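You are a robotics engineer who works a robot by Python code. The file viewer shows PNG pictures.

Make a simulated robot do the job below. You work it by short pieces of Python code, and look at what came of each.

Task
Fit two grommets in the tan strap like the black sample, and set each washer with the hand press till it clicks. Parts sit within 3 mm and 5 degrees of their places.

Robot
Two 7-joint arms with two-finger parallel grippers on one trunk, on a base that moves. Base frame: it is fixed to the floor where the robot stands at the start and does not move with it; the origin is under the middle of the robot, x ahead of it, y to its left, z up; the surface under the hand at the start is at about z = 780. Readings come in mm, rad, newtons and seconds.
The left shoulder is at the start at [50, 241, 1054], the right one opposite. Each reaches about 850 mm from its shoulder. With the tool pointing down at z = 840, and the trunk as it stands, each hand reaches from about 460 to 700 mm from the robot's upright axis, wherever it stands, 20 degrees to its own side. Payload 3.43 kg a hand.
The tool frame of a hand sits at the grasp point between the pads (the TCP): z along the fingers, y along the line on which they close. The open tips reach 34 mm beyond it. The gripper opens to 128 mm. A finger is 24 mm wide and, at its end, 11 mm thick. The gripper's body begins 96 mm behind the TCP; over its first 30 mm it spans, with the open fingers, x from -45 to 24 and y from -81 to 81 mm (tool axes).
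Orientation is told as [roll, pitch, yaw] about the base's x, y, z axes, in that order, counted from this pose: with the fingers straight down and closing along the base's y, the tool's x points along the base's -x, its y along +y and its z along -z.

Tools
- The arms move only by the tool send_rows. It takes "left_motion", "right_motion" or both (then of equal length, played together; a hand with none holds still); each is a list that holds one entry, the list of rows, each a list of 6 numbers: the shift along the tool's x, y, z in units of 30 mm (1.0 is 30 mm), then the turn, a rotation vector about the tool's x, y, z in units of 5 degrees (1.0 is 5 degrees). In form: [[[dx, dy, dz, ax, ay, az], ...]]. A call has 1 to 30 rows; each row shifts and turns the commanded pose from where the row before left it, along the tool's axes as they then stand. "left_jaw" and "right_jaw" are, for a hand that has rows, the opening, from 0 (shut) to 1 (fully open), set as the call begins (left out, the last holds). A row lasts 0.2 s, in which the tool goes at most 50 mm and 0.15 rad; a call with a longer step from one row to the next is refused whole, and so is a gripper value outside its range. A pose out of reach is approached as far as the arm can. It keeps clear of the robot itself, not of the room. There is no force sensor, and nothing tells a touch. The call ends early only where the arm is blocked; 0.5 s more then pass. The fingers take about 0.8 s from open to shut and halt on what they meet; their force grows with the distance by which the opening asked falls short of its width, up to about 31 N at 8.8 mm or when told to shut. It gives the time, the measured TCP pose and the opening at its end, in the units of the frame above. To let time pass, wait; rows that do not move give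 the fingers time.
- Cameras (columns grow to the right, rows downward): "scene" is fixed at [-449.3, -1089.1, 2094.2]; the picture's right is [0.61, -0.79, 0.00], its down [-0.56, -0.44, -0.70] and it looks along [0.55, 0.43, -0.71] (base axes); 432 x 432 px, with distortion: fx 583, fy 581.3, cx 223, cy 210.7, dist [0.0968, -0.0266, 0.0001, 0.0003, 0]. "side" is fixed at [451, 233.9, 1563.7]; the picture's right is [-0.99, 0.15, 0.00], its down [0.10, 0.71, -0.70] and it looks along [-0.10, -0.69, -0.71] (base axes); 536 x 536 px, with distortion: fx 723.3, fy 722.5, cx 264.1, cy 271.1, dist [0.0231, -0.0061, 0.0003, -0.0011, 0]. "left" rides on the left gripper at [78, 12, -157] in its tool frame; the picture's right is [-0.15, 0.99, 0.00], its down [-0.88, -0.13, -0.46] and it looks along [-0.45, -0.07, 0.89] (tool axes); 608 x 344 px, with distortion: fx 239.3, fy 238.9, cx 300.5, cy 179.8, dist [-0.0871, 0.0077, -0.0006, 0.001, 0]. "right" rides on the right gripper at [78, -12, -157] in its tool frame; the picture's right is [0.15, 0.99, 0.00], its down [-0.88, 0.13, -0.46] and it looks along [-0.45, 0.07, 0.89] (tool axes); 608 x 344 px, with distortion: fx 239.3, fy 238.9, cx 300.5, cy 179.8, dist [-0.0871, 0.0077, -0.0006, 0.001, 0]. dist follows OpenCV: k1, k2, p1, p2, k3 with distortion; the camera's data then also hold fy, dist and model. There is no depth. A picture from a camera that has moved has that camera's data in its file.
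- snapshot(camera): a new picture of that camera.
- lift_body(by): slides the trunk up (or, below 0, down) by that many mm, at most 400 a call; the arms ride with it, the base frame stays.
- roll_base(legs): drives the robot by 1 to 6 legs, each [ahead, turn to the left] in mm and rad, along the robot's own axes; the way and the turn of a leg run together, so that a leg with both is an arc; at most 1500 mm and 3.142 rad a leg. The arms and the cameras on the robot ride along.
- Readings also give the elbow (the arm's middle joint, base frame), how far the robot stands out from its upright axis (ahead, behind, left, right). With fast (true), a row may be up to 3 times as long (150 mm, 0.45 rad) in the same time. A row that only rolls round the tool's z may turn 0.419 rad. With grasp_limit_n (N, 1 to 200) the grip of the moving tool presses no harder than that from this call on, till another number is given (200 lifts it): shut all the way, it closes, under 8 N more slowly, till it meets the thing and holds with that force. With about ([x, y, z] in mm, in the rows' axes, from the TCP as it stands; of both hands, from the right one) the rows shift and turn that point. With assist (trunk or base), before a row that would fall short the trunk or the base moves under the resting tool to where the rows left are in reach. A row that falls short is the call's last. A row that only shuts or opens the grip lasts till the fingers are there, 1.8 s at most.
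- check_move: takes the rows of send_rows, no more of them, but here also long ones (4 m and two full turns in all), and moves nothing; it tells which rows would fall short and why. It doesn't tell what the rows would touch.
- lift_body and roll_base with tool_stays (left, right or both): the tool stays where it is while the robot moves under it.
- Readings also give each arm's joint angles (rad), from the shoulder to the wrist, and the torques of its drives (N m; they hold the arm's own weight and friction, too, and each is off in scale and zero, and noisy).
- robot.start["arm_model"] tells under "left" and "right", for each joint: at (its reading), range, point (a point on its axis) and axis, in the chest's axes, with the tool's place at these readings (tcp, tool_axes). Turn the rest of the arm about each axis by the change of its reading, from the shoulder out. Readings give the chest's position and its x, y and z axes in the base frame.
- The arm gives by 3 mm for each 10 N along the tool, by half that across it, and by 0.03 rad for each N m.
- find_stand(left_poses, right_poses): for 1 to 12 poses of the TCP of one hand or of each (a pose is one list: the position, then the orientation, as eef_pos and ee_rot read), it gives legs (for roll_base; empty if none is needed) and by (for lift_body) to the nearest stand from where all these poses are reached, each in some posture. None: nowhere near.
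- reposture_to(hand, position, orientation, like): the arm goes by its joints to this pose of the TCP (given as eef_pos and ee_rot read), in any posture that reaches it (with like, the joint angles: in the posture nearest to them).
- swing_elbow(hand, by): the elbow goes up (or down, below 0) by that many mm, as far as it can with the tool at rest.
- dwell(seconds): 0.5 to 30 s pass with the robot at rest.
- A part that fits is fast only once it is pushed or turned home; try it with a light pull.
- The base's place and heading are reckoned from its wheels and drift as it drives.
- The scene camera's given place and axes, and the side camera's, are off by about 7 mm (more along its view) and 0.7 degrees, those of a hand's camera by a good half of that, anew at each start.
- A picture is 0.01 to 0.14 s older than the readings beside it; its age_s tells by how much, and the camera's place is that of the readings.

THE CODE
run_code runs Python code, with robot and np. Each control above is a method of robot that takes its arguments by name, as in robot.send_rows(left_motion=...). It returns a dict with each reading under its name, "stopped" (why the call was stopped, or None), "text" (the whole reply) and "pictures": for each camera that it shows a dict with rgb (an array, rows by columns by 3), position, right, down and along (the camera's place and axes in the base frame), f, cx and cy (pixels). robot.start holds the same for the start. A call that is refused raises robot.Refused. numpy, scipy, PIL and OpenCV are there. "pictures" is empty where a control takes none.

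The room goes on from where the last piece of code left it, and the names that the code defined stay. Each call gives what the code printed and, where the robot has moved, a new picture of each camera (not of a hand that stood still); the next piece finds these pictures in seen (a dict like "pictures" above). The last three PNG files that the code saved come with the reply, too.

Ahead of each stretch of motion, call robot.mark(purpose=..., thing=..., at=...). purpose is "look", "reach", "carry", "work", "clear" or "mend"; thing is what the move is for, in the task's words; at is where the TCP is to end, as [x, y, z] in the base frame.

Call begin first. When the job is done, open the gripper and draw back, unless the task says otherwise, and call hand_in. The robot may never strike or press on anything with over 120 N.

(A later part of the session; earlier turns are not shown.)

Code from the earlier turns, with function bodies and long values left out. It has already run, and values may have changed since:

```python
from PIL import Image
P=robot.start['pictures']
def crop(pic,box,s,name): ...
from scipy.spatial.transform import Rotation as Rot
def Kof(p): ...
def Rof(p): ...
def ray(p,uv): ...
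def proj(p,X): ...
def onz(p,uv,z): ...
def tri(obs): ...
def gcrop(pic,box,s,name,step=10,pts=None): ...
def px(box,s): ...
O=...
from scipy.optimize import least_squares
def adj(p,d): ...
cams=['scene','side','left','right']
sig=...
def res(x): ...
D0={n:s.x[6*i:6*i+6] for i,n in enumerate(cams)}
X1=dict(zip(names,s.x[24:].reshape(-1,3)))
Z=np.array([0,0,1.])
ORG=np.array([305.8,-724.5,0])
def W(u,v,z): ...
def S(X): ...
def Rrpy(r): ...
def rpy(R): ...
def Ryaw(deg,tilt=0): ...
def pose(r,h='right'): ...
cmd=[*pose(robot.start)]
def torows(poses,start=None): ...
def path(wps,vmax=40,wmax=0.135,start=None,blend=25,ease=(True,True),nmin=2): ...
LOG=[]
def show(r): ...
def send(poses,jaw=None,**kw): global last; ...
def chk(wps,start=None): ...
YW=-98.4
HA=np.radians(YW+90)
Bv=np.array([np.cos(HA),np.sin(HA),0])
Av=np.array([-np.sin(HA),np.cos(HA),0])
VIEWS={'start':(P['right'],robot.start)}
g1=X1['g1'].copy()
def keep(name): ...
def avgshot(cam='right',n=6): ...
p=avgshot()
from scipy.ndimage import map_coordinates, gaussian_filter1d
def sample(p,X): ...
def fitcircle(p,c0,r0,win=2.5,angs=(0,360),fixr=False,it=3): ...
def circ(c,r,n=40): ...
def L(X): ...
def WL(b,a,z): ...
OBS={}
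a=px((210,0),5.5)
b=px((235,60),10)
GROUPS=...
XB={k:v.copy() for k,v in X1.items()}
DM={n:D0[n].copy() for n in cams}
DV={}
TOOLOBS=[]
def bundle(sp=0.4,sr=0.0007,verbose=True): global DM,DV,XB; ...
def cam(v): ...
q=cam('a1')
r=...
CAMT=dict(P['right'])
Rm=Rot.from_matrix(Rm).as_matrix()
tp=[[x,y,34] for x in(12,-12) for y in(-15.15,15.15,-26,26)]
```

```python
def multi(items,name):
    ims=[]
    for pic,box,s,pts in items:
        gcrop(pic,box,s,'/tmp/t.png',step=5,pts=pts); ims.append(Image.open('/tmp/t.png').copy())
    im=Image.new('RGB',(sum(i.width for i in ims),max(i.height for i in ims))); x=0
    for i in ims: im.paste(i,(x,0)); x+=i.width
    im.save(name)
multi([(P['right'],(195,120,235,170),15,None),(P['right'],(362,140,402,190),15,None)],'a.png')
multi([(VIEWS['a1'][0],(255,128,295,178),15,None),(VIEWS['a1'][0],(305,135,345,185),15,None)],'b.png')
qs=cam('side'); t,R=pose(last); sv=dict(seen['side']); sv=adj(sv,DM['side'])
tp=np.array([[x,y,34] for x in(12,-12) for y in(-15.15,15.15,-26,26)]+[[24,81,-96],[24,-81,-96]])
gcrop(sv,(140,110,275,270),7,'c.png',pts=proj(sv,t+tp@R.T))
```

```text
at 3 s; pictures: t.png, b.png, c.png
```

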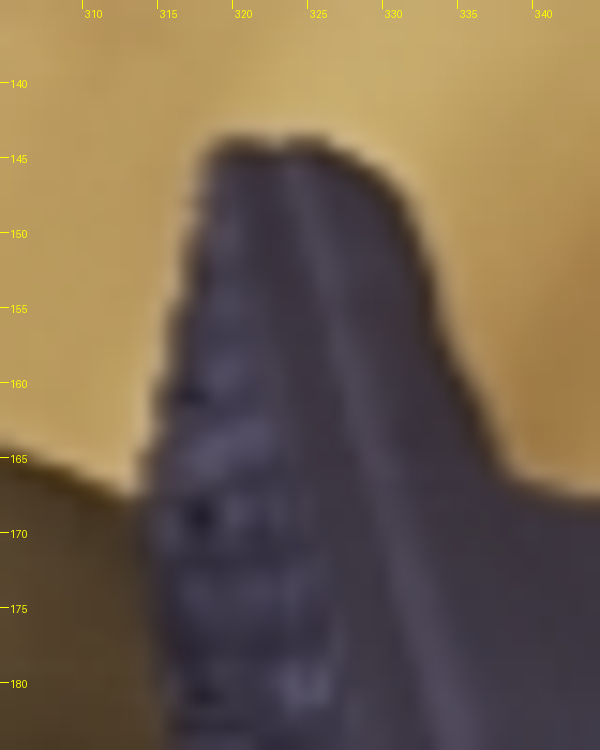

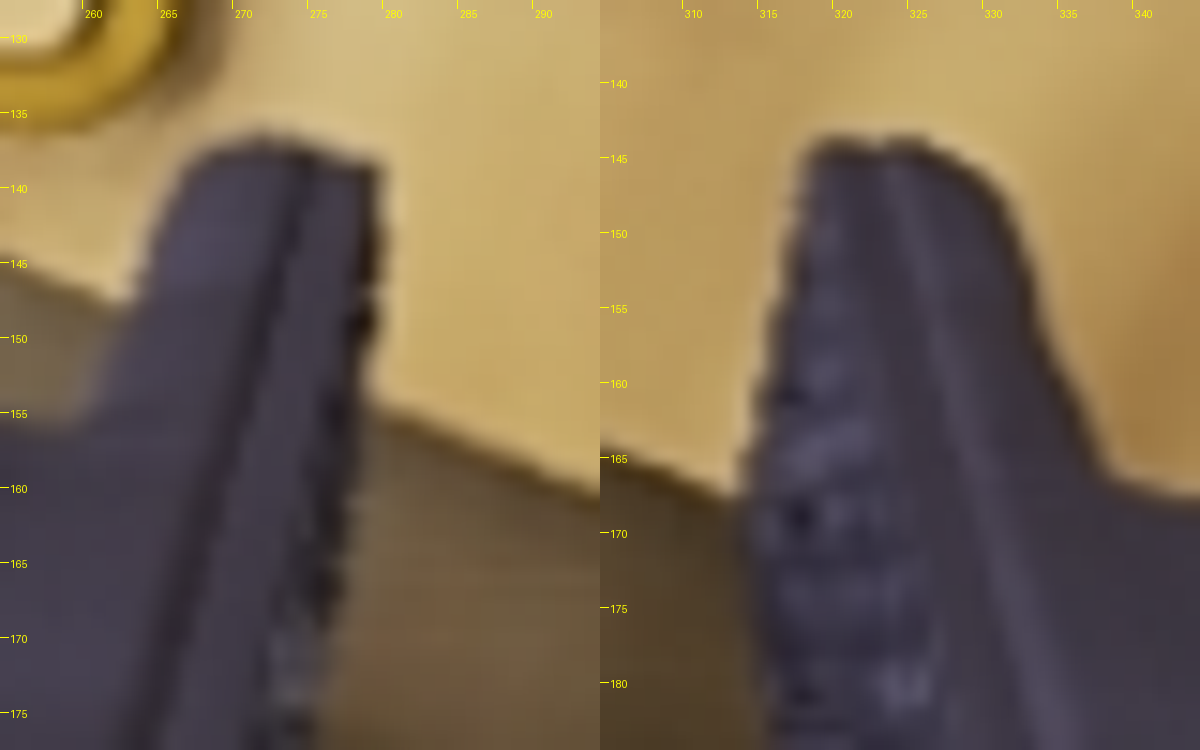

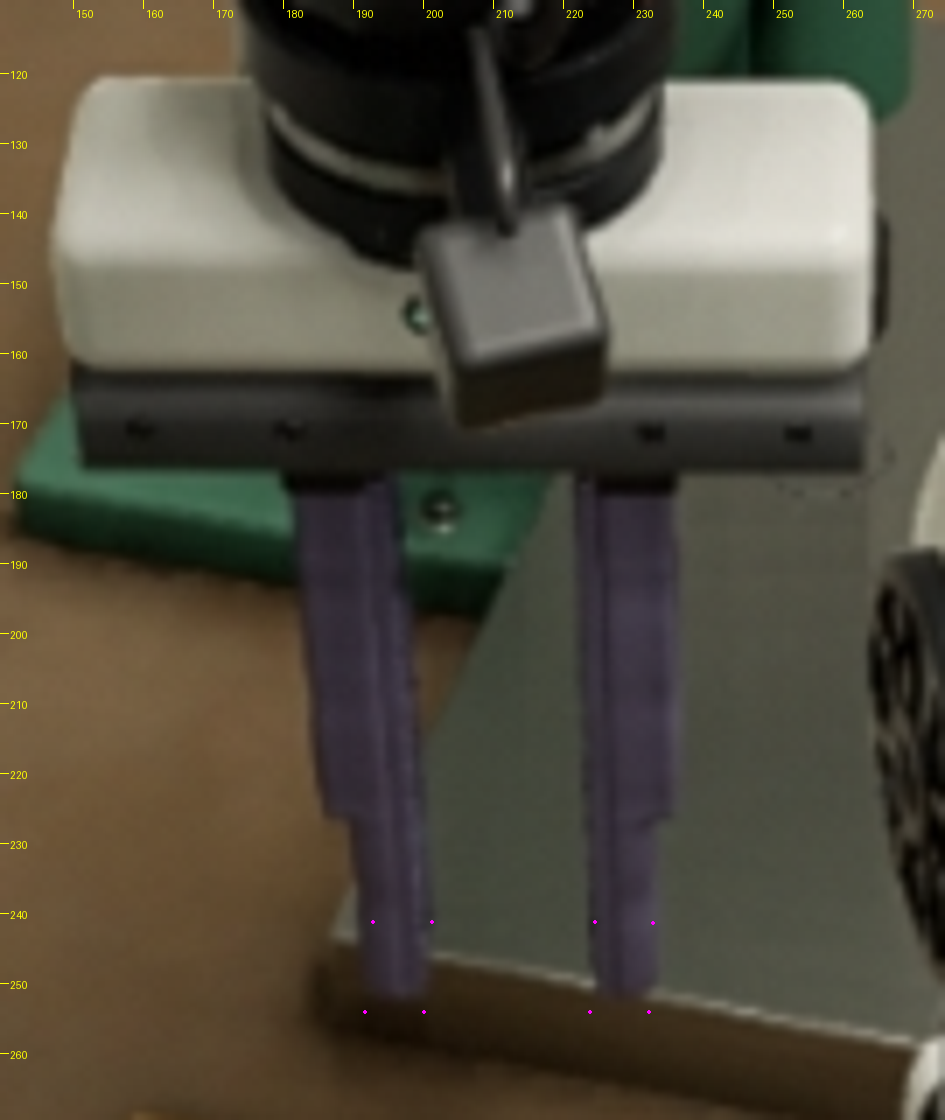

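View /workdir/runs/start0/a.png

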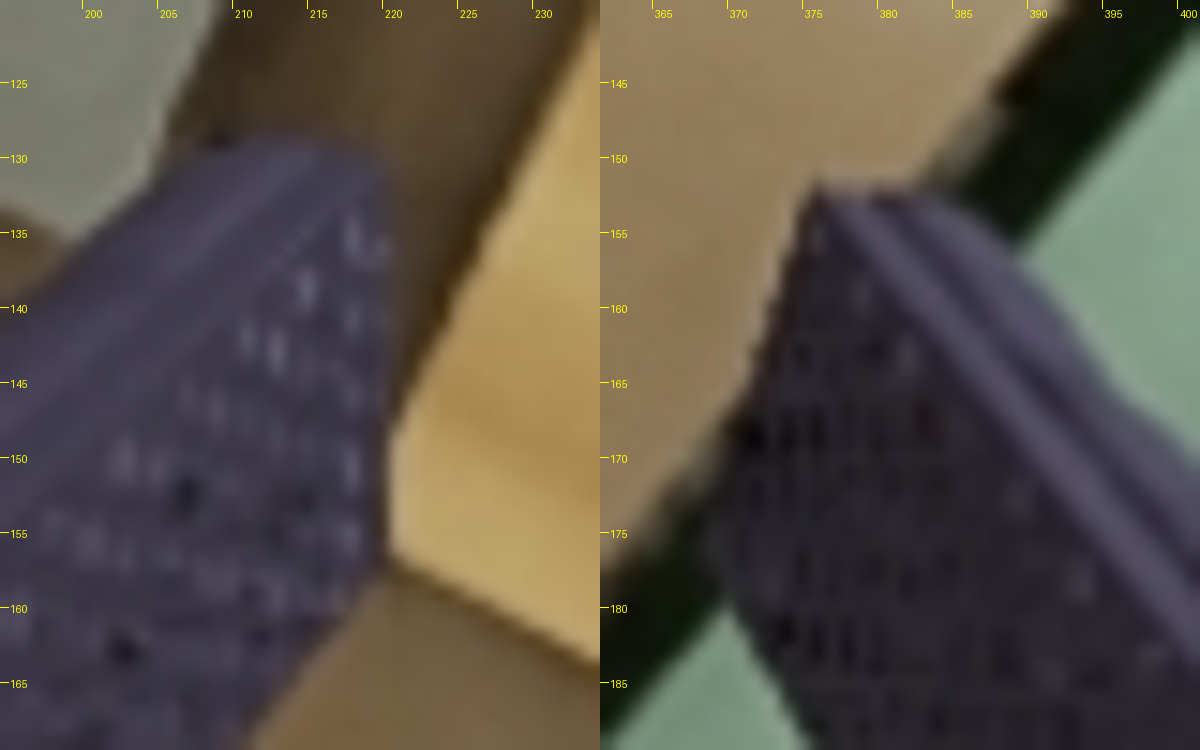

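```python
TO=[(128,-1,1,(220.2,129.8)),(128,1,1,(375.5,151.6)),(30.3,-1,1,(279.9,137.9)),(30.3,1,1,(318.0,143.3)),(128,-1,-1,(219.5,157.5)),(128,1,-1,(368,176)),(30.3,1,-1,(313.7,168.5))]
def f(x):
    q=adj(CAMT,x[:6]); r=list(x[:6]/sig['right'])+[(x[6]-11.3)/0.7,(x[7]-33.5)/0.7,x[8]/1.0]
    for w,sy,sx,uv in TO:
        e=proj(q,[sx*x[6],sy*(w/2+x[8]),x[7]])-uv; r+=list(e/([0.3,0.3] if sx>0 else [0.5,1.5]))
    return np.array(r)
s=least_squares(f,np.r_[DM['right'],11,33,0]); print(s.x[:3],np.degrees(s.x[3:6]),s.x[6:],s.fun)
TOOLOBS=[([sx*s.x[6],sy*(w/2+s.x[8]),s.x[7]],np.array(uv),np.array([0.5,0.6] if sx>0 else [0.8,1.5])) for w,sy,sx,uv in TO]
bundle(verbose=False)
```

```text
[2.89 4.32 5.51] [ 0.17 -0.08  0.02] [11.65 33.5   0.6 ] [ 1.16  1.73  1.38  0.59 -0.29  0.07  0.5   0.01  0.6  -0.77  0.21 -0.36  0.01  0.35  0.09  0.74 -0.07  0.96 -0.71 -0.12  0.09 -0.6   0.19]
mount [2.49 4.15 5.53] [ 0.22 -0.21  0.06] sd [0.51 0.49 0.83] [0.12 0.12 0.14]
 dv start [ 0.13  0.01 -0.06] [-0.   -0.   -0.01]
 dv a1 [0.03 0.12 0.09] [ 0.01 -0.01  0.01]
A [149.77 205.01 788.7 ] [0.84 1.   1.72]
B [204.61 416.1  788.8 ] [1.02 0.81 1.73]
C [ 12.52 466.43 788.62] [0.7  0.78 1.73]
D [-41.75 255.54 788.72] [0.67 0.69 1.72]
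g1 [ 72.01 285.35 790.78] [0.55 0.64 1.75]
g2 [ 84.9  339.99 790.77] [0.58 0.57 1.75]
w1 [  8.52 272.4  803.85] [0.51 0.64 1.65]
w2 [ 21.03 320.26 803.91] [0.51 0.54 1.65]
h1 [140.26 387.71 791.8 ] [0.76 0.65 1.74]
h2 [ 48.15 425.69 791.79] [0.66 0.66 1.74]
s1 [163.9  354.18 791.76] [0.82 0.69 1.74]
s2 [180.63 394.03 791.73] [0.92 0.74 1.74]
s3 [ 24.84 459.08 791.75] [0.69 0.76 1.74]
s4 [  8.72 419.47 791.72] [0.65 0.71 1.74]
E [108.45 170.71 809.58] [0.77 1.05 1.64]
F [-18.7  205.11 809.56] [0.63 0.76 1.63]
G [-115.04 -157.67  809.54] [1.5  1.94 1.65]
H [  12.07 -191.96  809.53] [1.51 2.03 1.65]
ring [  3.88   3.07 809.65] [1.08 1.6  1.65]
sc_fn [ 94.12  17.26 804.25] [0.98 1.4  1.79]
sc_bn [176.55  -4.4  804.2 ] [1.13 1.57 1.8 ]
sc_bf [158.49 -73.86 804.17] [1.29 1.73 1.8 ]
sc_ff [ 75.79 -52.63 804.23] [1.23 1.6  1.8 ]
ramtop [   3.4     5.35 1025.11] [0.92 1.49 1.37]
at 3 s; pictures: none, as the robot has not moved
```

```python
M0=np.array([78.,-12,-157])
def tpose(p):
    R=Rot.from_matrix(Rof(p).T@Rm).as_matrix(); return p['position']-R@M0,R
def avgshot(cam='right',n=4):
    ps=[robot.snapshot(camera=cam)['pictures'][cam] for i in range(n)]
    q=dict(ps[-1]); q['rgb']=np.clip(np.mean([x['rgb'].astype(float) for x in ps[1:]],0)+.5,0,255).astype(np.uint8); return q
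def keep(name):
    p=avgshot(); VIEWS[name]=(p,last); t,R=tpose(p); tr,Rr=pose(last)
    print(name,'true L',L(t),'true-cmd',L(t)-L(cmd[0]),'read-true',L(tr)-L(t),'rot true-cmd',np.degrees(Rot.from_matrix(R@cmd[1].T).as_rotvec()))
    return cam(name)
def off(): # true minus commanded at the last kept view
    p=list(VIEWS.values())[-1][0]; return tpose(p)[0]-cmd[0]
RG=Ryaw(YW)
print(off())
r=send(path([(WL(72.1,285.0,850)-off(),RG)],vmax=35,blend=20))
q=keep('a2')
crop(q,(0,0,608,344),2,'a.png'); gcrop(q,(215,60,385,200),7,'b.png')
```

```text
[ 0.71 -2.42  2.46]
t 4.9 stopped None S [ -4.27 296.16 849.2 ] err(S) [1.46 0.27 1.66] roterr [0.   0.   0.02] grip 30.3 chestz 1053.6
  q [-0.471, 2.117, 0.183, 1.731, -1.115, 1.183, -1.175] tau [7.95, 8.54, 4.79, -2.6, 0.03, -0.03, 0.01]
a2 true L [ 71.38 284.95 849.01] true-cmd [ 0.34 -2.34  1.46] read-true [1.14 2.23 0.19] rot true-cmd [0.07 0.11 0.05]
at 5 s; pictures: scene, right, side, a.png, b.png
```

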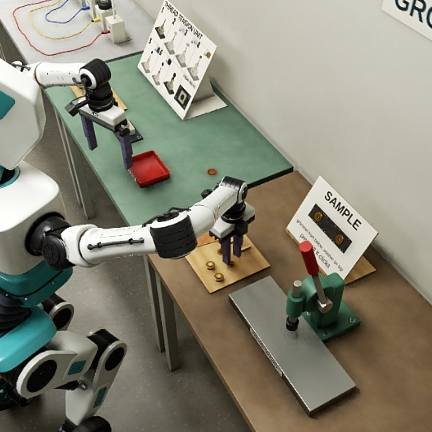

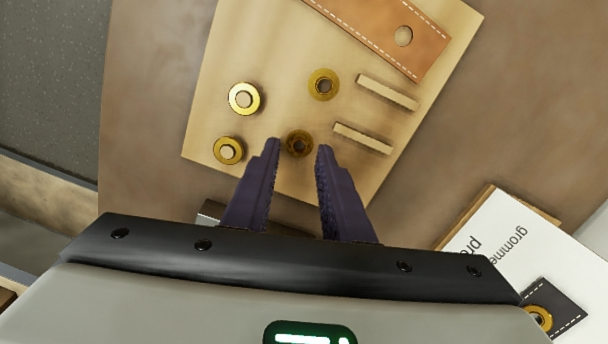

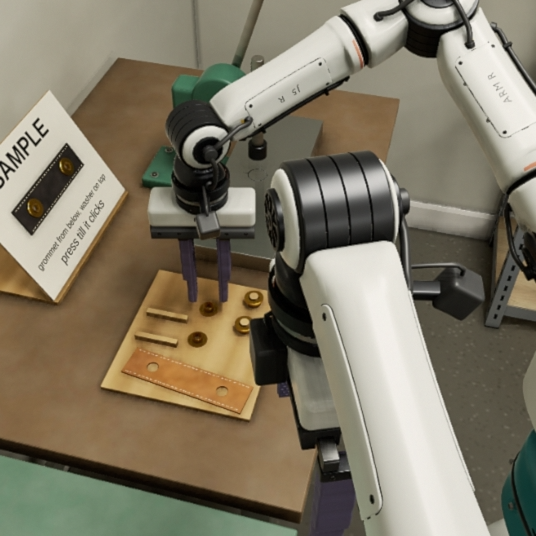

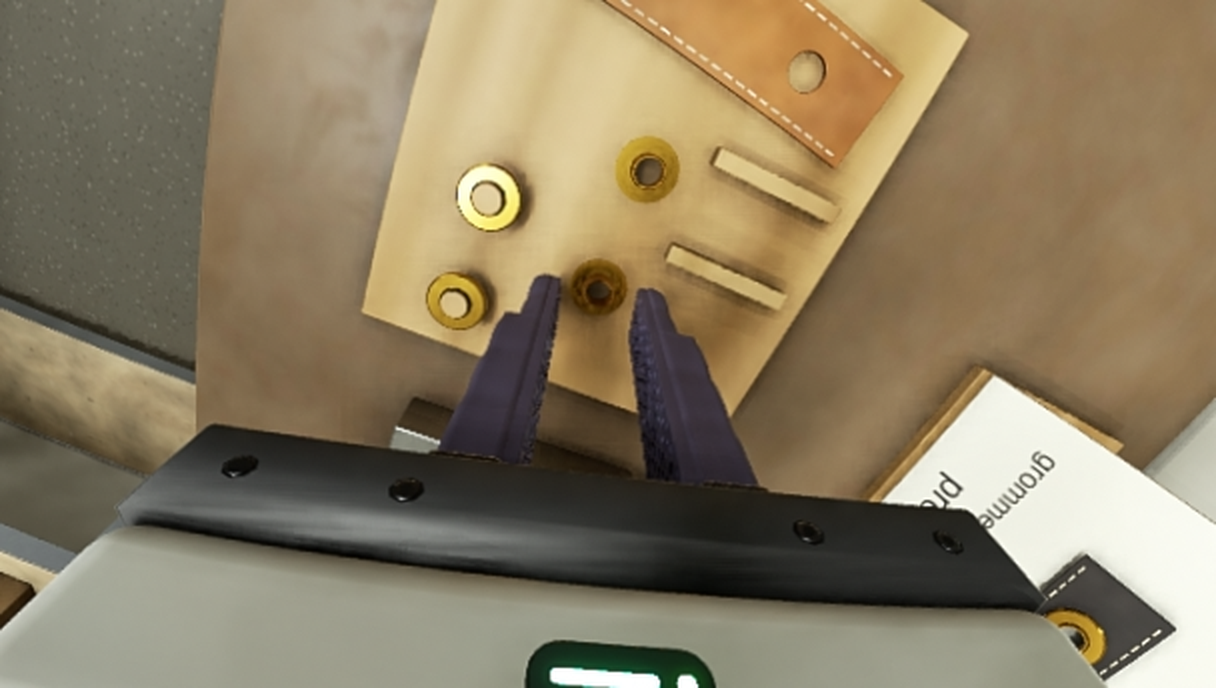

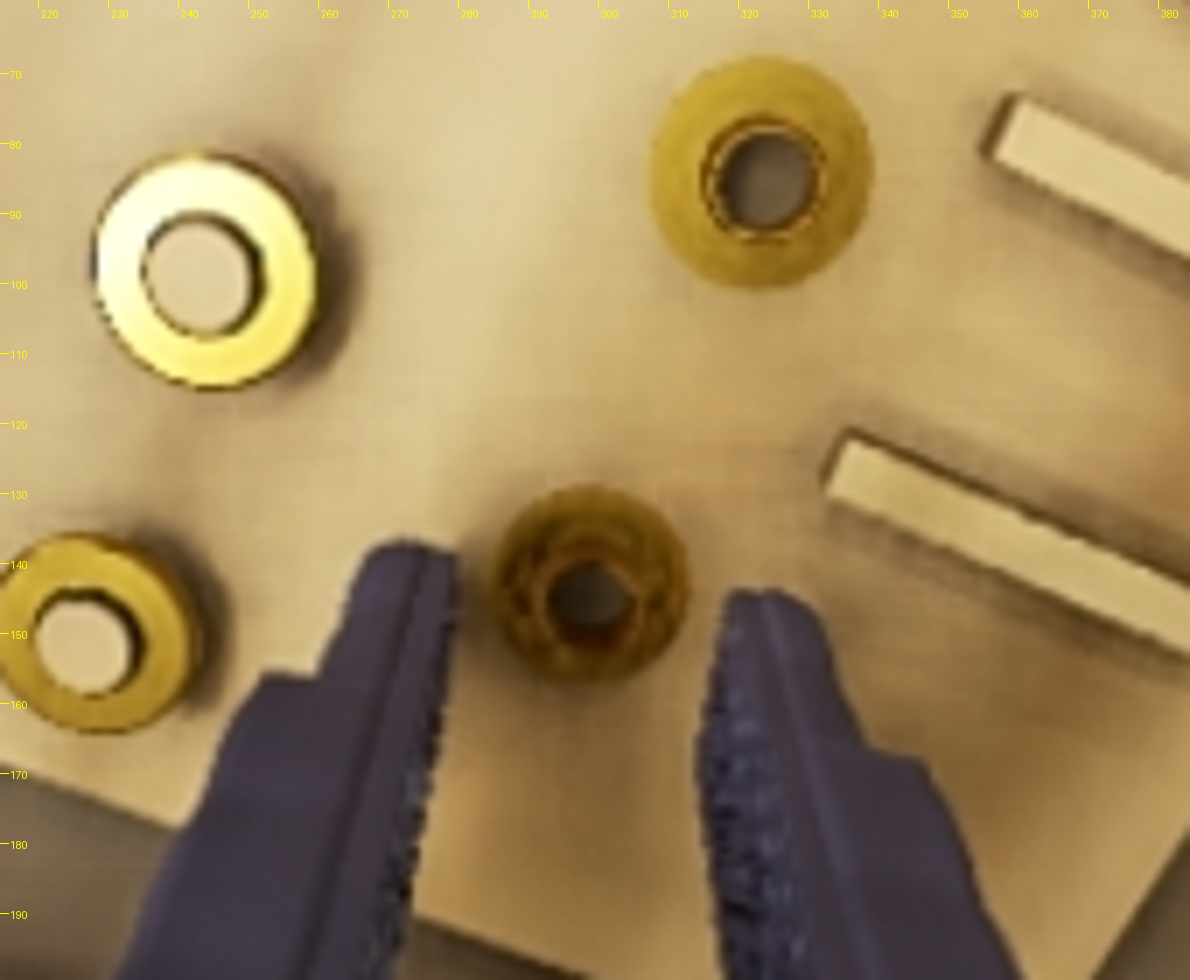

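```python
for v in('a1','a2'):
    q=cam(v)
    for k,r0,dz in [('g1',13.5,0),('g2',13.5,0),('h1',7.2,0)]:
        c,r,e=fitcircle(q,XB[k]+dz*Z,r0); print(v,k,L(c),r,e); OBS[(v,k)]=proj(q,c)
a=px((0,0),2);b=px((215,60),7)
OBS[('a2','w1')]=np.array(b(83,648));OBS[('a2','w2')]=np.array(b(199,277))
bundle(verbose=False)
q=cam('a2'); sv=adj(avgshot('side',6),DM['side']); t,R=tpose(VIEWS['a2'][0])
tp=np.array([[x,y,33.5] for x in(11.65,-11.65) for y in(-15.75,15.75)])
gcrop(sv,(175,275,275,355),11,'a.png',pts=np.r_[proj(sv,t+tp@R.T),proj(sv,circ(XB['g2'],13.5)),proj(sv,circ(XB['g2']+8*Z,6.2)),proj(sv,circ(XB['w1']-3*Z,13.5)),proj(sv,circ(XB['w1'],5.7))])
gcrop(q,(280,60,345,165),10,'b.png',pts=np.r_[proj(q,circ(XB['g2'],13.5)),proj(q,circ(XB['g2']+8*Z,6.2)),proj(q,circ(XB['g1'],13.5)),proj(q,circ(XB['g1']+8*Z,6.2))])
gcrop(sv,(175,275,275,355),11,'c.png')
SV={'a2':sv}
```

```text
a1 g1 [ 72.1  284.82 790.78] 13.565338815378169 0.11078588092736254
a1 g2 [ 84.87 339.6  790.77] 13.584381339985926 0.10929213730375881
a1 h1 [140.03 387.25 791.8 ] 7.006069658034982 0.10895992173914415
a2 g1 [ 72.35 285.78 790.78] 13.593491235659291 0.17682189305277463
a2 g2 [ 85.09 340.15 790.77] 13.474004865021723 0.06491638304229053
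a2 h1 [140.41 387.66 791.8 ] 7.41113269354351 0.19005536447300925
mount [2.43 4.23 5.58] [ 0.2  -0.22  0.07] sd [0.49 0.47 0.82] [0.11 0.12 0.14]
 dv start [ 0.12  0.02 -0.06] [ 0.   -0.   -0.01]
 dv a1 [ 0.18 -0.06  0.12] [-0.   -0.01  0.01]
 dv a2 [-0.15  0.2  -0.02] [0.01 0.   0.01]
A [150.15 204.88 787.76] [0.74 0.93 1.4 ]
B [205.13 416.52 787.86] [0.83 0.73 1.41]
C [ 12.61 466.72 787.68] [0.65 0.68 1.41]
D [-41.78 255.51 787.78] [0.61 0.64 1.4 ]
g1 [ 72.3  285.13 789.68] [0.42 0.55 1.41]
g2 [ 85.12 339.87 789.68] [0.45 0.46 1.41]
w1 [  8.61 272.34 802.93] [0.44 0.54 1.3 ]
w2 [ 21.21 320.49 803.  ] [0.42 0.45 1.3 ]
h1 [140.59 387.66 790.81] [0.63 0.55 1.38]
h2 [ 48.33 425.9  790.82] [0.59 0.58 1.38]
s1 [164.33 354.39 790.8 ] [0.67 0.62 1.39]
s2 [181.09 394.33 790.78] [0.74 0.65 1.39]
s3 [ 24.97 459.34 790.79] [0.64 0.66 1.39]
s4 [  8.81 419.66 790.75] [0.6  0.64 1.39]
E [108.77 170.5  808.69] [0.7  0.98 1.38]
F [-18.66 204.95 808.68] [0.58 0.69 1.37]
G [-115.08 -158.44  808.65] [1.44 1.78 1.39]
H [  12.27 -192.79  808.64] [1.46 1.79 1.39]
ring [  4.02   2.56 808.76] [1.04 1.48 1.39]
sc_fn [ 94.43  16.78 803.32] [0.93 1.25 1.52]
sc_bn [177.02  -4.89 803.27] [1.06 1.4  1.53]
sc_bf [158.94 -74.47 803.24] [1.23 1.55 1.53]
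sc_ff [ 76.08 -53.24 803.29] [1.2  1.41 1.53]
ramtop [   3.61    4.87 1024.64] [0.9  1.36 1.28]
at 5 s; pictures: a.png, b.png, c.png
```

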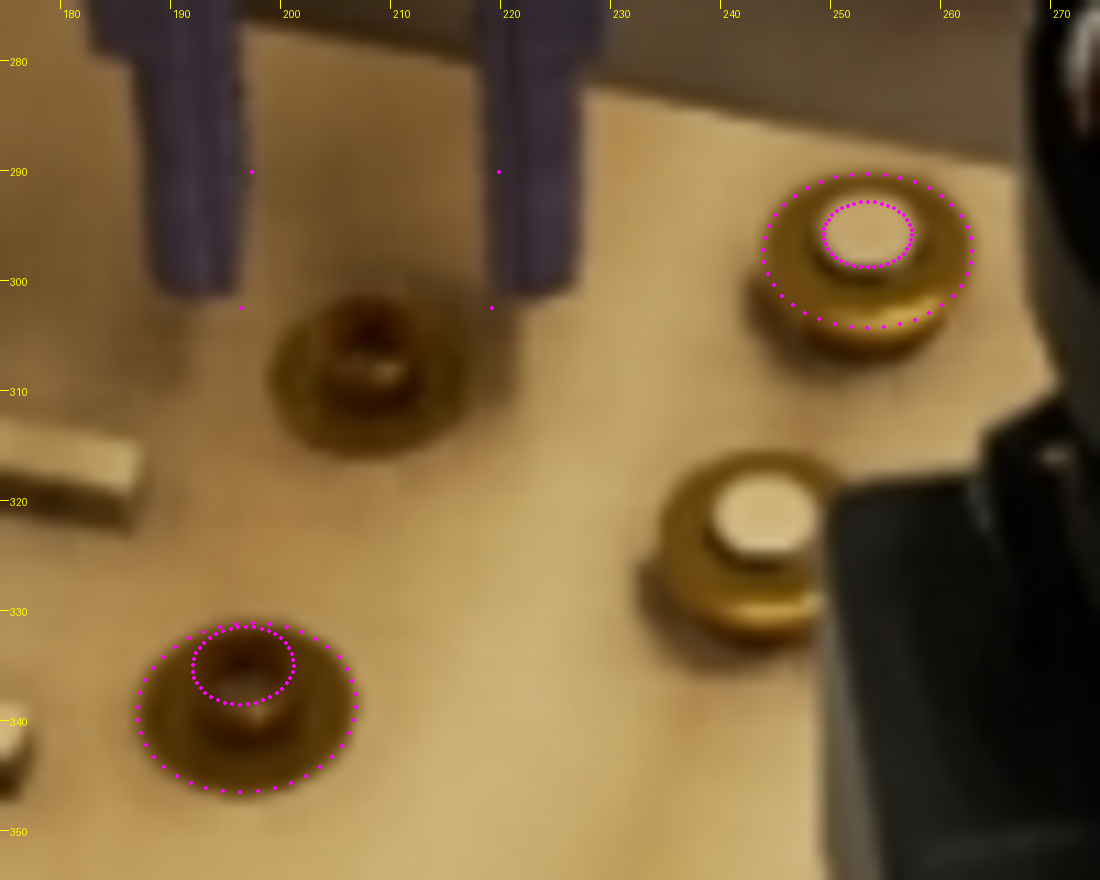

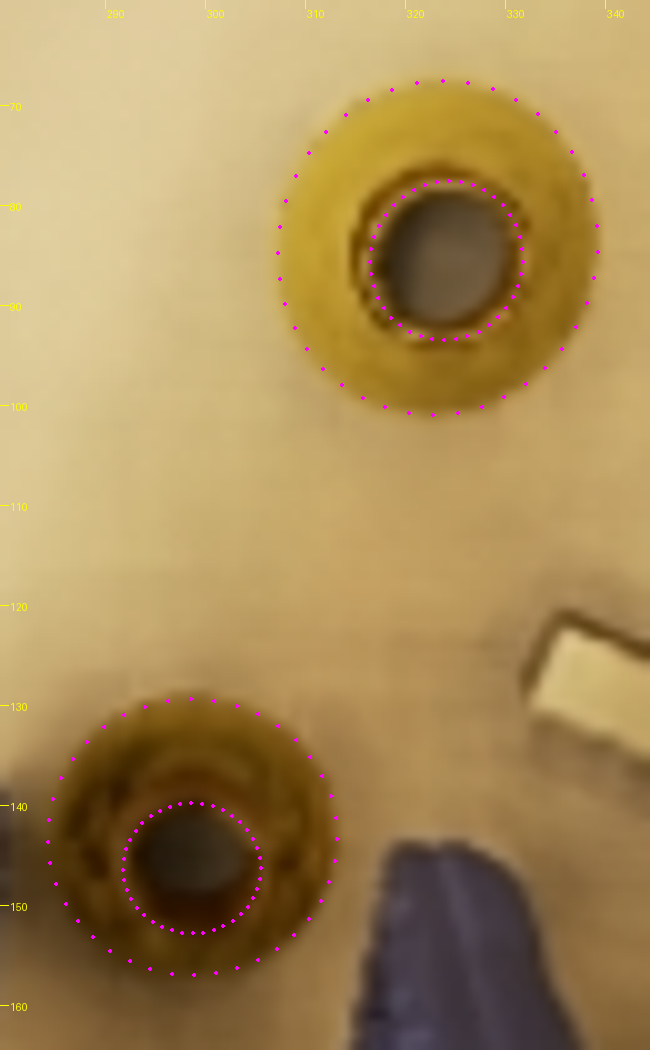

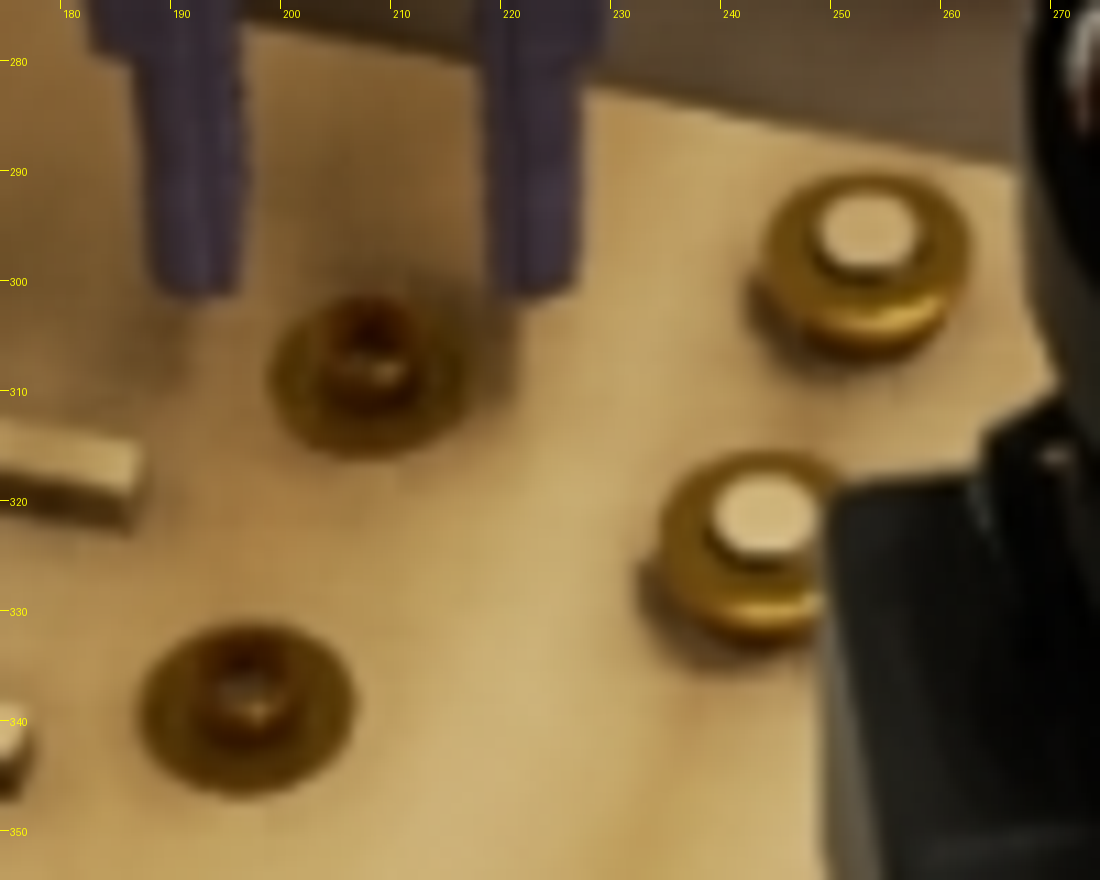

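```python
r=send(path([(WL(72.3,285.2,824.5)-off(),RG)],vmax=12,blend=15))
def grip(w,**kw): return send([(cmd[0].copy(),cmd[1].copy())],jaw=w,**kw)
r=grip(0,grasp_limit_n=15)
q=keep('g1grip')
gcrop(q,(255,110,345,200),10,'a.png')
sv=adj(avgshot('side',6),DM['side']); t,R=tpose(VIEWS['g1grip'][0]); w=last['right_grip_width']/2+.6
tp=np.array([[x,y,33.5] for x in(11.65,-11.65) for y in(-w,w)])
gcrop(sv,(175,275,255,355),11,'b.png',pts=proj(sv,t+tp@R.T))
```

```text
t 6.0 stopped None S [ -4.65 295.78 824.2 ] err(S) [ 0.26 -0.59  1.16] roterr [0.   0.   0.02] grip 30.3 chestz 1053.6
  q [-0.538, 2.114, 0.185, 1.733, -1.138, 1.121, -1.164] tau [8.69, 7.56, 4.94, -2.76, 0.0, 0.03, 0.01]
t 7.6 stopped None S [ -4.52 295.73 824.3 ] err(S) [ 0.39 -0.64  1.26] roterr [ 0.05 -0.07  0.02] grip 0.1 chestz 1053.5
  q [-0.538, 2.114, 0.185, 1.733, -1.138, 1.121, -1.164] tau [8.5, 8.27, 4.86, -2.53, 0.06, -0.01, 0.0]
g1grip true L [ 72.48 285.85 824.69] true-cmd [ 0.52 -1.69  1.66] read-true [-0.3   0.97 -0.39] rot true-cmd [0.15 0.06 0.18]
at 8 s; pictures: scene, right, side, a.png, b.png
```

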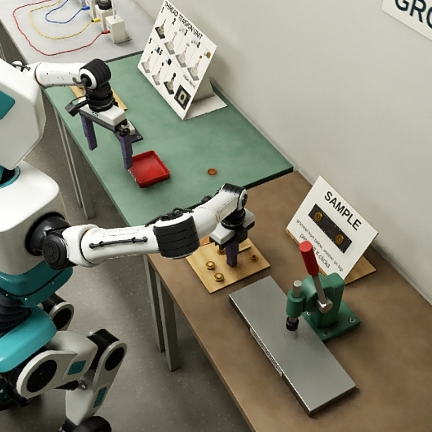

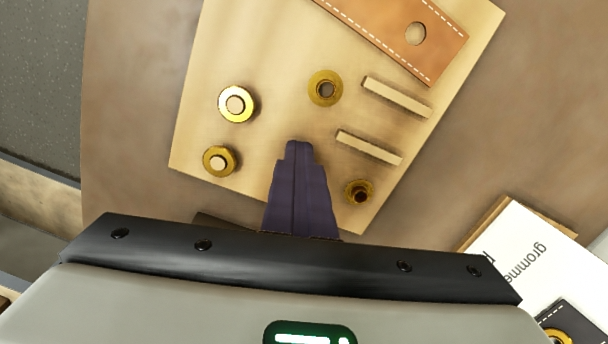

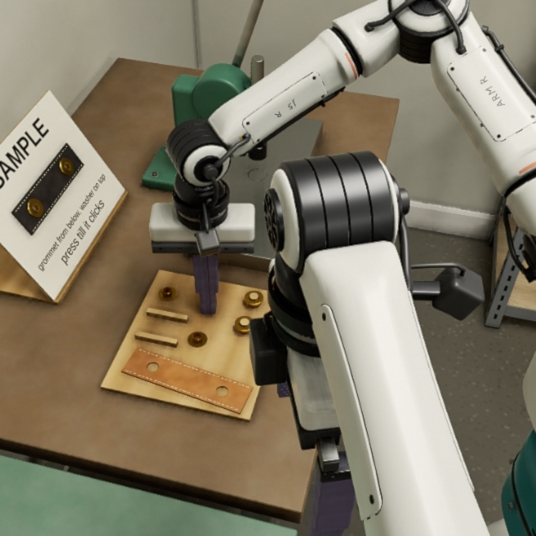

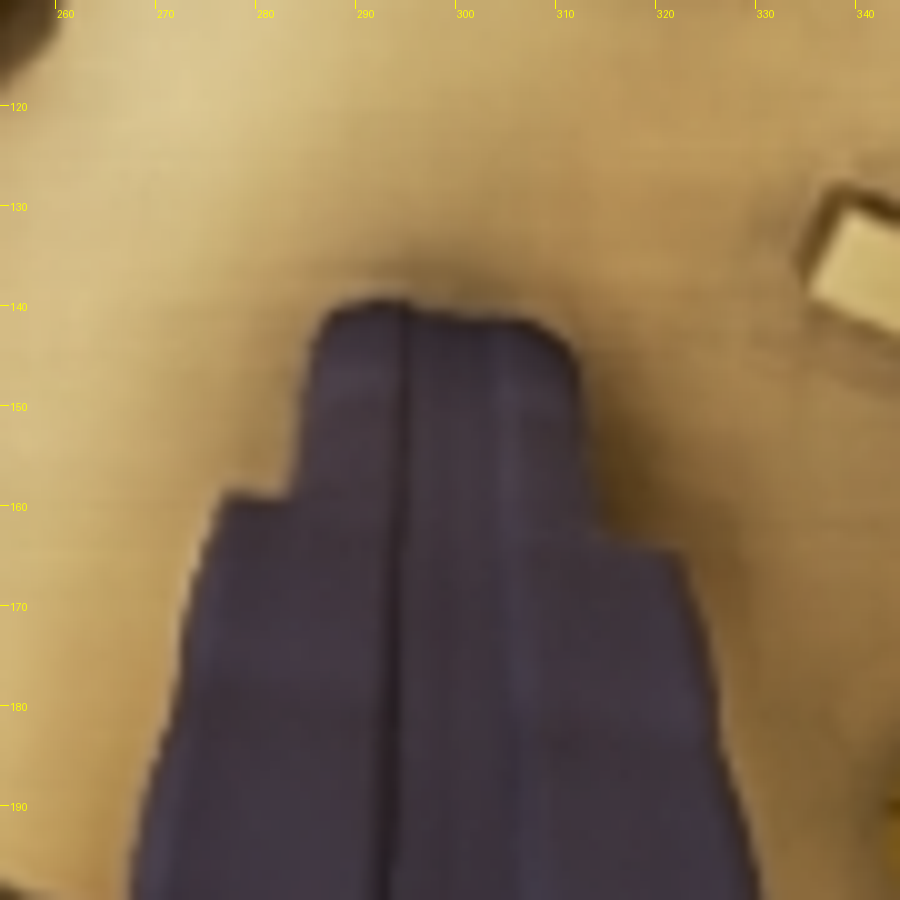

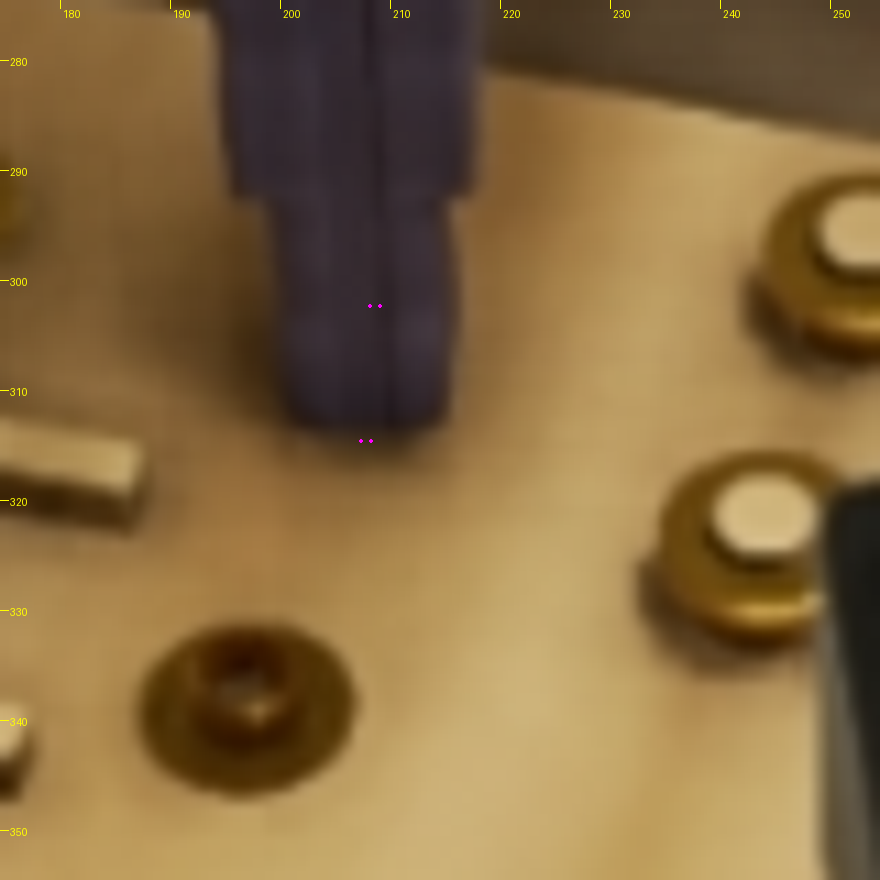

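```python
q=cam('g1grip')
for k,r0,dz in [('g2',13.5,0),('h1',7.4,0)]:
    c,r,e=fitcircle(q,XB[k]+dz*Z,r0); print(k,L(c),r,e); OBS[('g1grip',k)]=proj(q,c)
for v in ('a1','a2','g1grip'):
    for k in('w1','w2'):
        c,r,e=fitcircle(cam(v),XB[k],5.6,win=1.2); print(v,k,L(c),r,e)
gcrop(q,(335,165,390,240),14,'a.png',step=5)
gcrop(q,(160,70,290,200),8,'b.png')
gcrop(sv,(145,265,205,345),13,'c.png',step=5)
```

```text
g2 [ 85.42 340.56 789.68] 13.558852225682037 0.0885648633920475
h1 [140.77 388.69 790.81] 7.523164401867908 0.16134406611386476
a1 w1 [  8.47 272.47 802.93] 5.955231851715417 0.08589943883479273
a1 w2 [ 21.02 320.58 803.  ] 5.81916966885869 0.14743028978498365
a2 w1 [  8.66 272.5  802.93] 6.108036348154751 0.10140686265721928
a2 w2 [ 21.63 320.7  803.  ] 7.28560745907876 0.10551151544240517
g1grip w1 [  9.06 272.9  802.93] 6.10385989261527 0.06344912911965465
g1grip w2 [ 21.99 321.24 803.  ] 7.2157569608865835 0.0688220621169604
at 8 s; pictures: a.png, b.png, c.png
```

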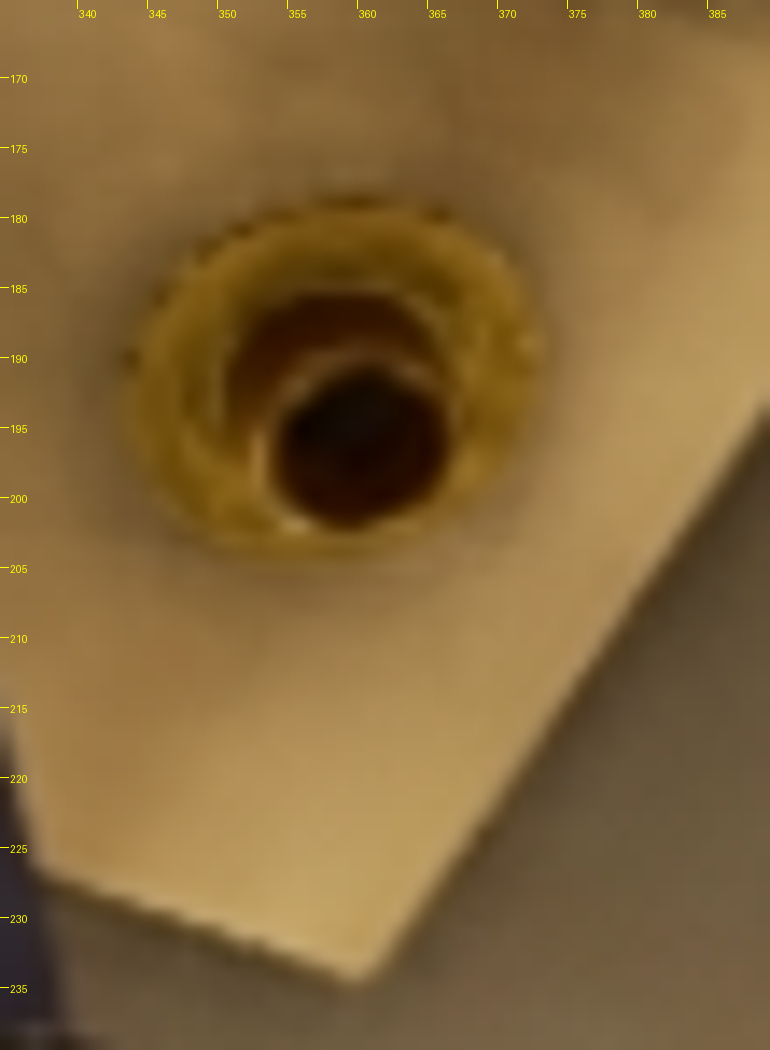

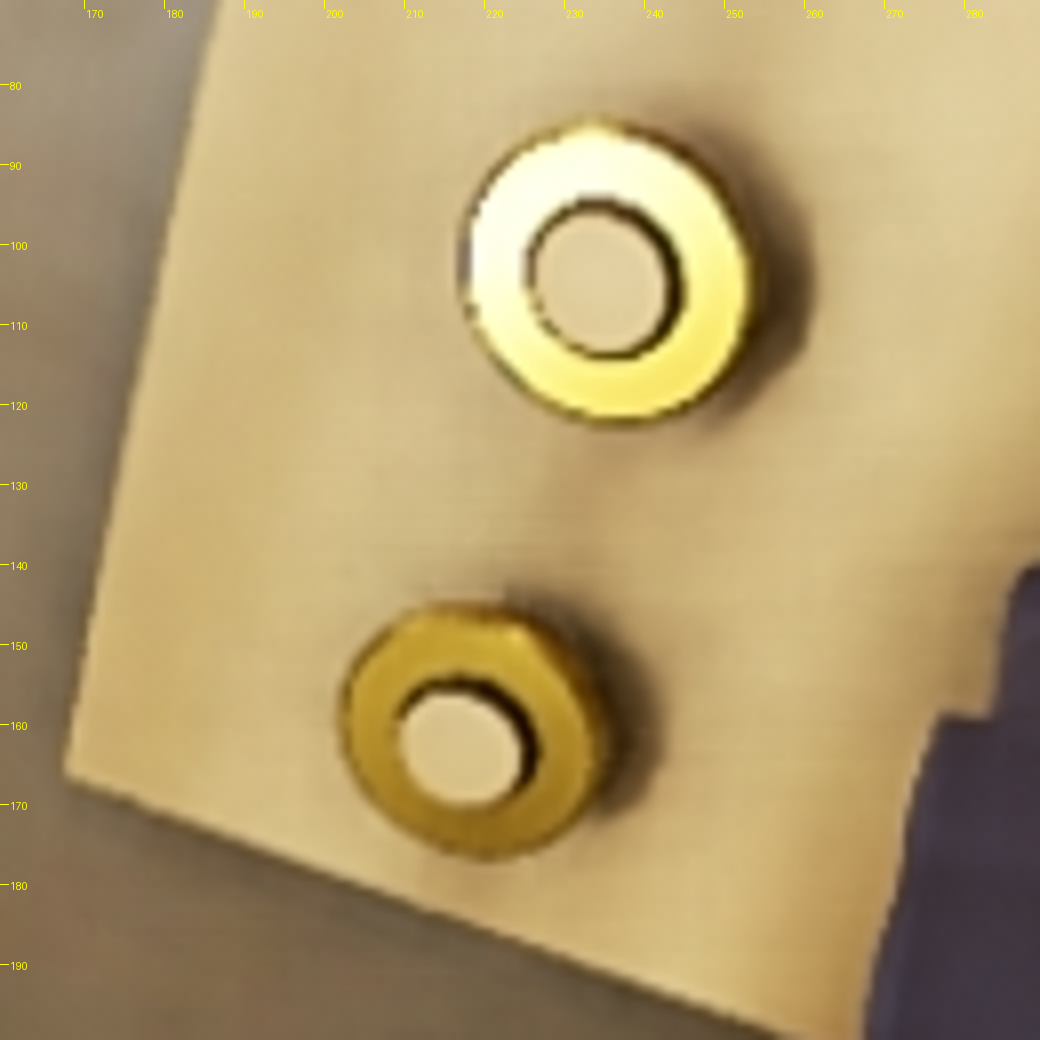

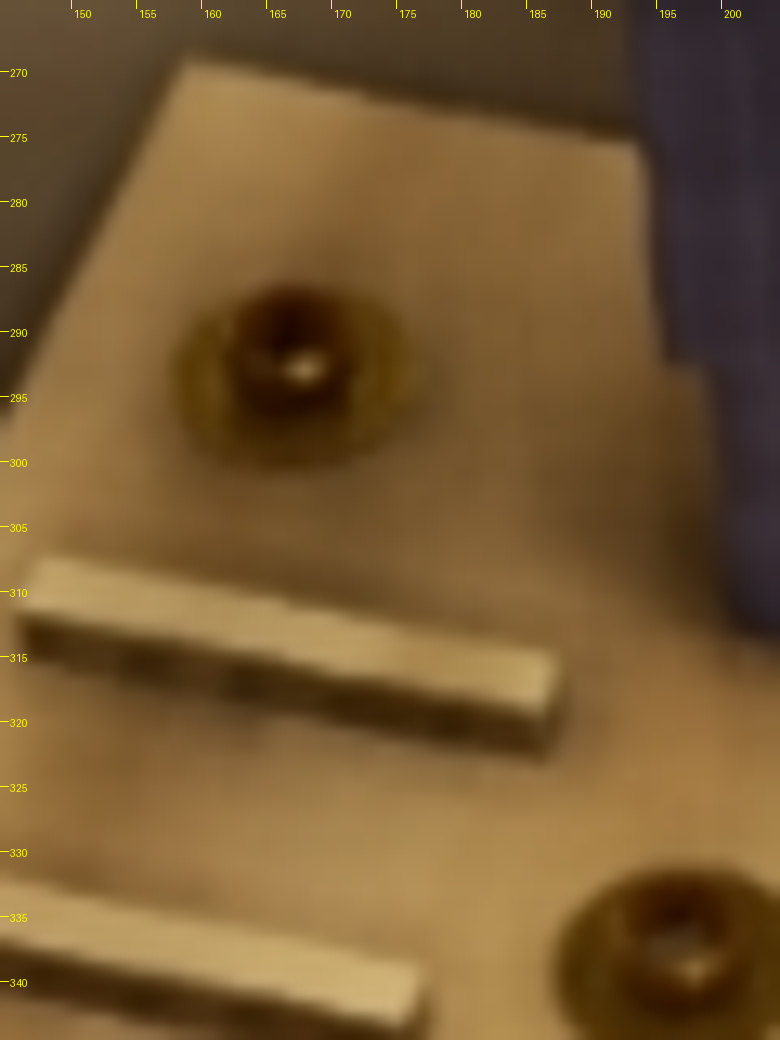

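```python
AM=robot.start['arm_model']['right']
def fk(qv,chest=(0.4,0.4,1053.6),full=False):
    R=np.eye(3);t=np.zeros(3);pts=[];axs=[]
    for a0,qq,pt,ax in zip(AM['at'],qv,AM['point'],AM['axis']):
        pt=np.array(pt);ax=np.array(ax)/np.linalg.norm(ax); pts.append(R@pt+t+chest);axs.append(R@ax)
        Ri=Rot.from_rotvec(ax*(qq-a0)).as_matrix(); t=t+R@(pt-Ri@pt); R=R@Ri
    p=R@np.array(AM['tcp'])+t+chest; Rt=R@np.array(AM['tool_axes']).T
    return (p,Rt,np.array(pts),np.array(axs)) if full else (p,Rt)
def fkr(r): return fk(r['right_joint angles'],np.array(r['chest position']))
for r,c in LOG: print(L(fkr(r)[0])-L(c[0]),L(pose(r)[0])-L(c[0]),np.degrees(Rot.from_matrix(fkr(r)[1]@c[1].T).as_rotvec()))
for v,(p,r) in VIEWS.items(): print(v,L(tpose(p)[0])-L(fkr(r)[0]),L(pose(r)[0])-L(fkr(r)[0]))
a=px((335,165),14); b=px((160,70),8)
OBS[('g1grip','A')]=np.array(a(362,988)); OBS[('g1grip','D')]=np.array(b(64,775))
for v in('a1','a2','g1grip'):
    OBS[(v,'w1')]=proj(cam(v),fitcircle(cam(v),XB['w1'],5.9,win=1.0)[0])
OBS[('g1grip','w2')]=np.array(b(598,282))
bundle(sp=0.6,sr=0.001,verbose=False)
q=cam('g1grip'); g=onz(q,a(333,378),XB['g2'][2]); g,r,e=fitcircle(q,g,13.5); print('g1 now',L(g),r,e); G1=g
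gcrop(q,(335,165,390,215),16,'a.png',step=5,pts=np.r_[proj(q,circ(g,13.5)),proj(q,circ(g,7)),proj(q,circ(g+8*Z,6.2))])
print('rail',[L(onz(sv,px((145,265),13)(*uv),XB['A'][2]+8)) for uv in[(42,557),(558,653),(545,708),(20,608)]])
```

```text
[ 1.98 -0.68  1.73] [ 1.62 -1.27  3.3 ] [-0.03  0.09 -0.08]
[ 1.33 -0.64  2.22] [ 1.48 -0.12  1.66] [-0.01 -0.04  0.09]
[ 1.33 -0.76  1.7 ] [ 0.1  -0.64  1.16] [-0.07  0.02  0.06]
[ 1.23 -0.77  1.6 ] [ 0.21 -0.72  1.26] [-0.07  0.02  0.06]
start [-0.73 -1.95  0.48] [-0.48 -0.37 -1.06]
a1 [-0.92 -1.61  0.73] [-0.36 -0.59  1.57]
a2 [-0.99 -1.7  -0.76] [ 0.15  0.53 -0.57]
g1grip [-0.72 -0.92  0.06] [-1.02  0.05 -0.34]
mount [2.38 4.15 5.52] [ 0.22 -0.23  0.07] sd [0.52 0.49 0.81] [0.12 0.13 0.14]
 dv start [ 0.22  0.02 -0.11] [ 0.   -0.   -0.02]
 dv a1 [ 0.32 -0.26  0.19] [-0.01 -0.02  0.03]
 dv a2 [-0.05  0.13 -0.22] [ 0.   -0.01  0.02]
 dv g1grip [-0.23  0.39  0.2 ] [ 0.02  0.02 -0.03]
A [150.   205.02 787.4 ] [0.67 0.88 1.32]
B [205.33 416.81 787.51] [0.82 0.77 1.33]
C [ 12.7  466.88 787.33] [0.67 0.69 1.33]
D [-41.48 255.37 787.41] [0.65 0.67 1.32]
g1 [ 72.42 285.22 789.41] [0.47 0.6  1.36]
g2 [ 85.25 340.03 789.41] [0.47 0.51 1.36]
w1 [  8.69 272.39 802.7 ] [0.48 0.58 1.25]
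w2 [ 21.24 320.65 802.78] [0.46 0.5  1.25]
h1 [140.71 388.02 790.68] [0.62 0.58 1.32]
h2 [ 48.4  426.12 790.67] [0.61 0.63 1.33]
s1 [164.47 354.62 790.66] [0.68 0.66 1.33]
s2 [181.23 394.58 790.64] [0.74 0.69 1.33]
s3 [ 25.04 459.59 790.64] [0.66 0.69 1.33]
s4 [  8.88 419.87 790.61] [0.64 0.69 1.33]
E [108.88 170.56 808.38] [0.73 1.01 1.34]
F [-18.54 205.01 808.37] [0.62 0.74 1.34]
G [-115.12 -158.52  808.36] [1.46 1.82 1.35]
H [  12.31 -192.86  808.34] [1.51 1.85 1.35]
ring [  4.06   2.55 808.46] [1.07 1.51 1.35]
sc_fn [ 94.53  16.76 802.99] [0.97 1.29 1.46]
sc_bn [177.15  -4.92 802.94] [1.09 1.44 1.47]
sc_bf [159.04 -74.47 802.91] [1.27 1.59 1.47]
sc_ff [ 76.15 -53.29 802.97] [1.23 1.45 1.47]
ramtop [   3.61    4.77 1024.46] [0.94 1.38 1.27]
g1 now [133.17 257.44 789.41] 12.697732042888436 0.5385042950030823
rail [array([156.96, 287.92, 795.4 ]), array([100.34, 301.51, 795.4 ]), array([101.18, 309.28, 795.4 ]), array([158.53, 295.26, 795.4 ])]
at 8 s; pictures: a.png
```

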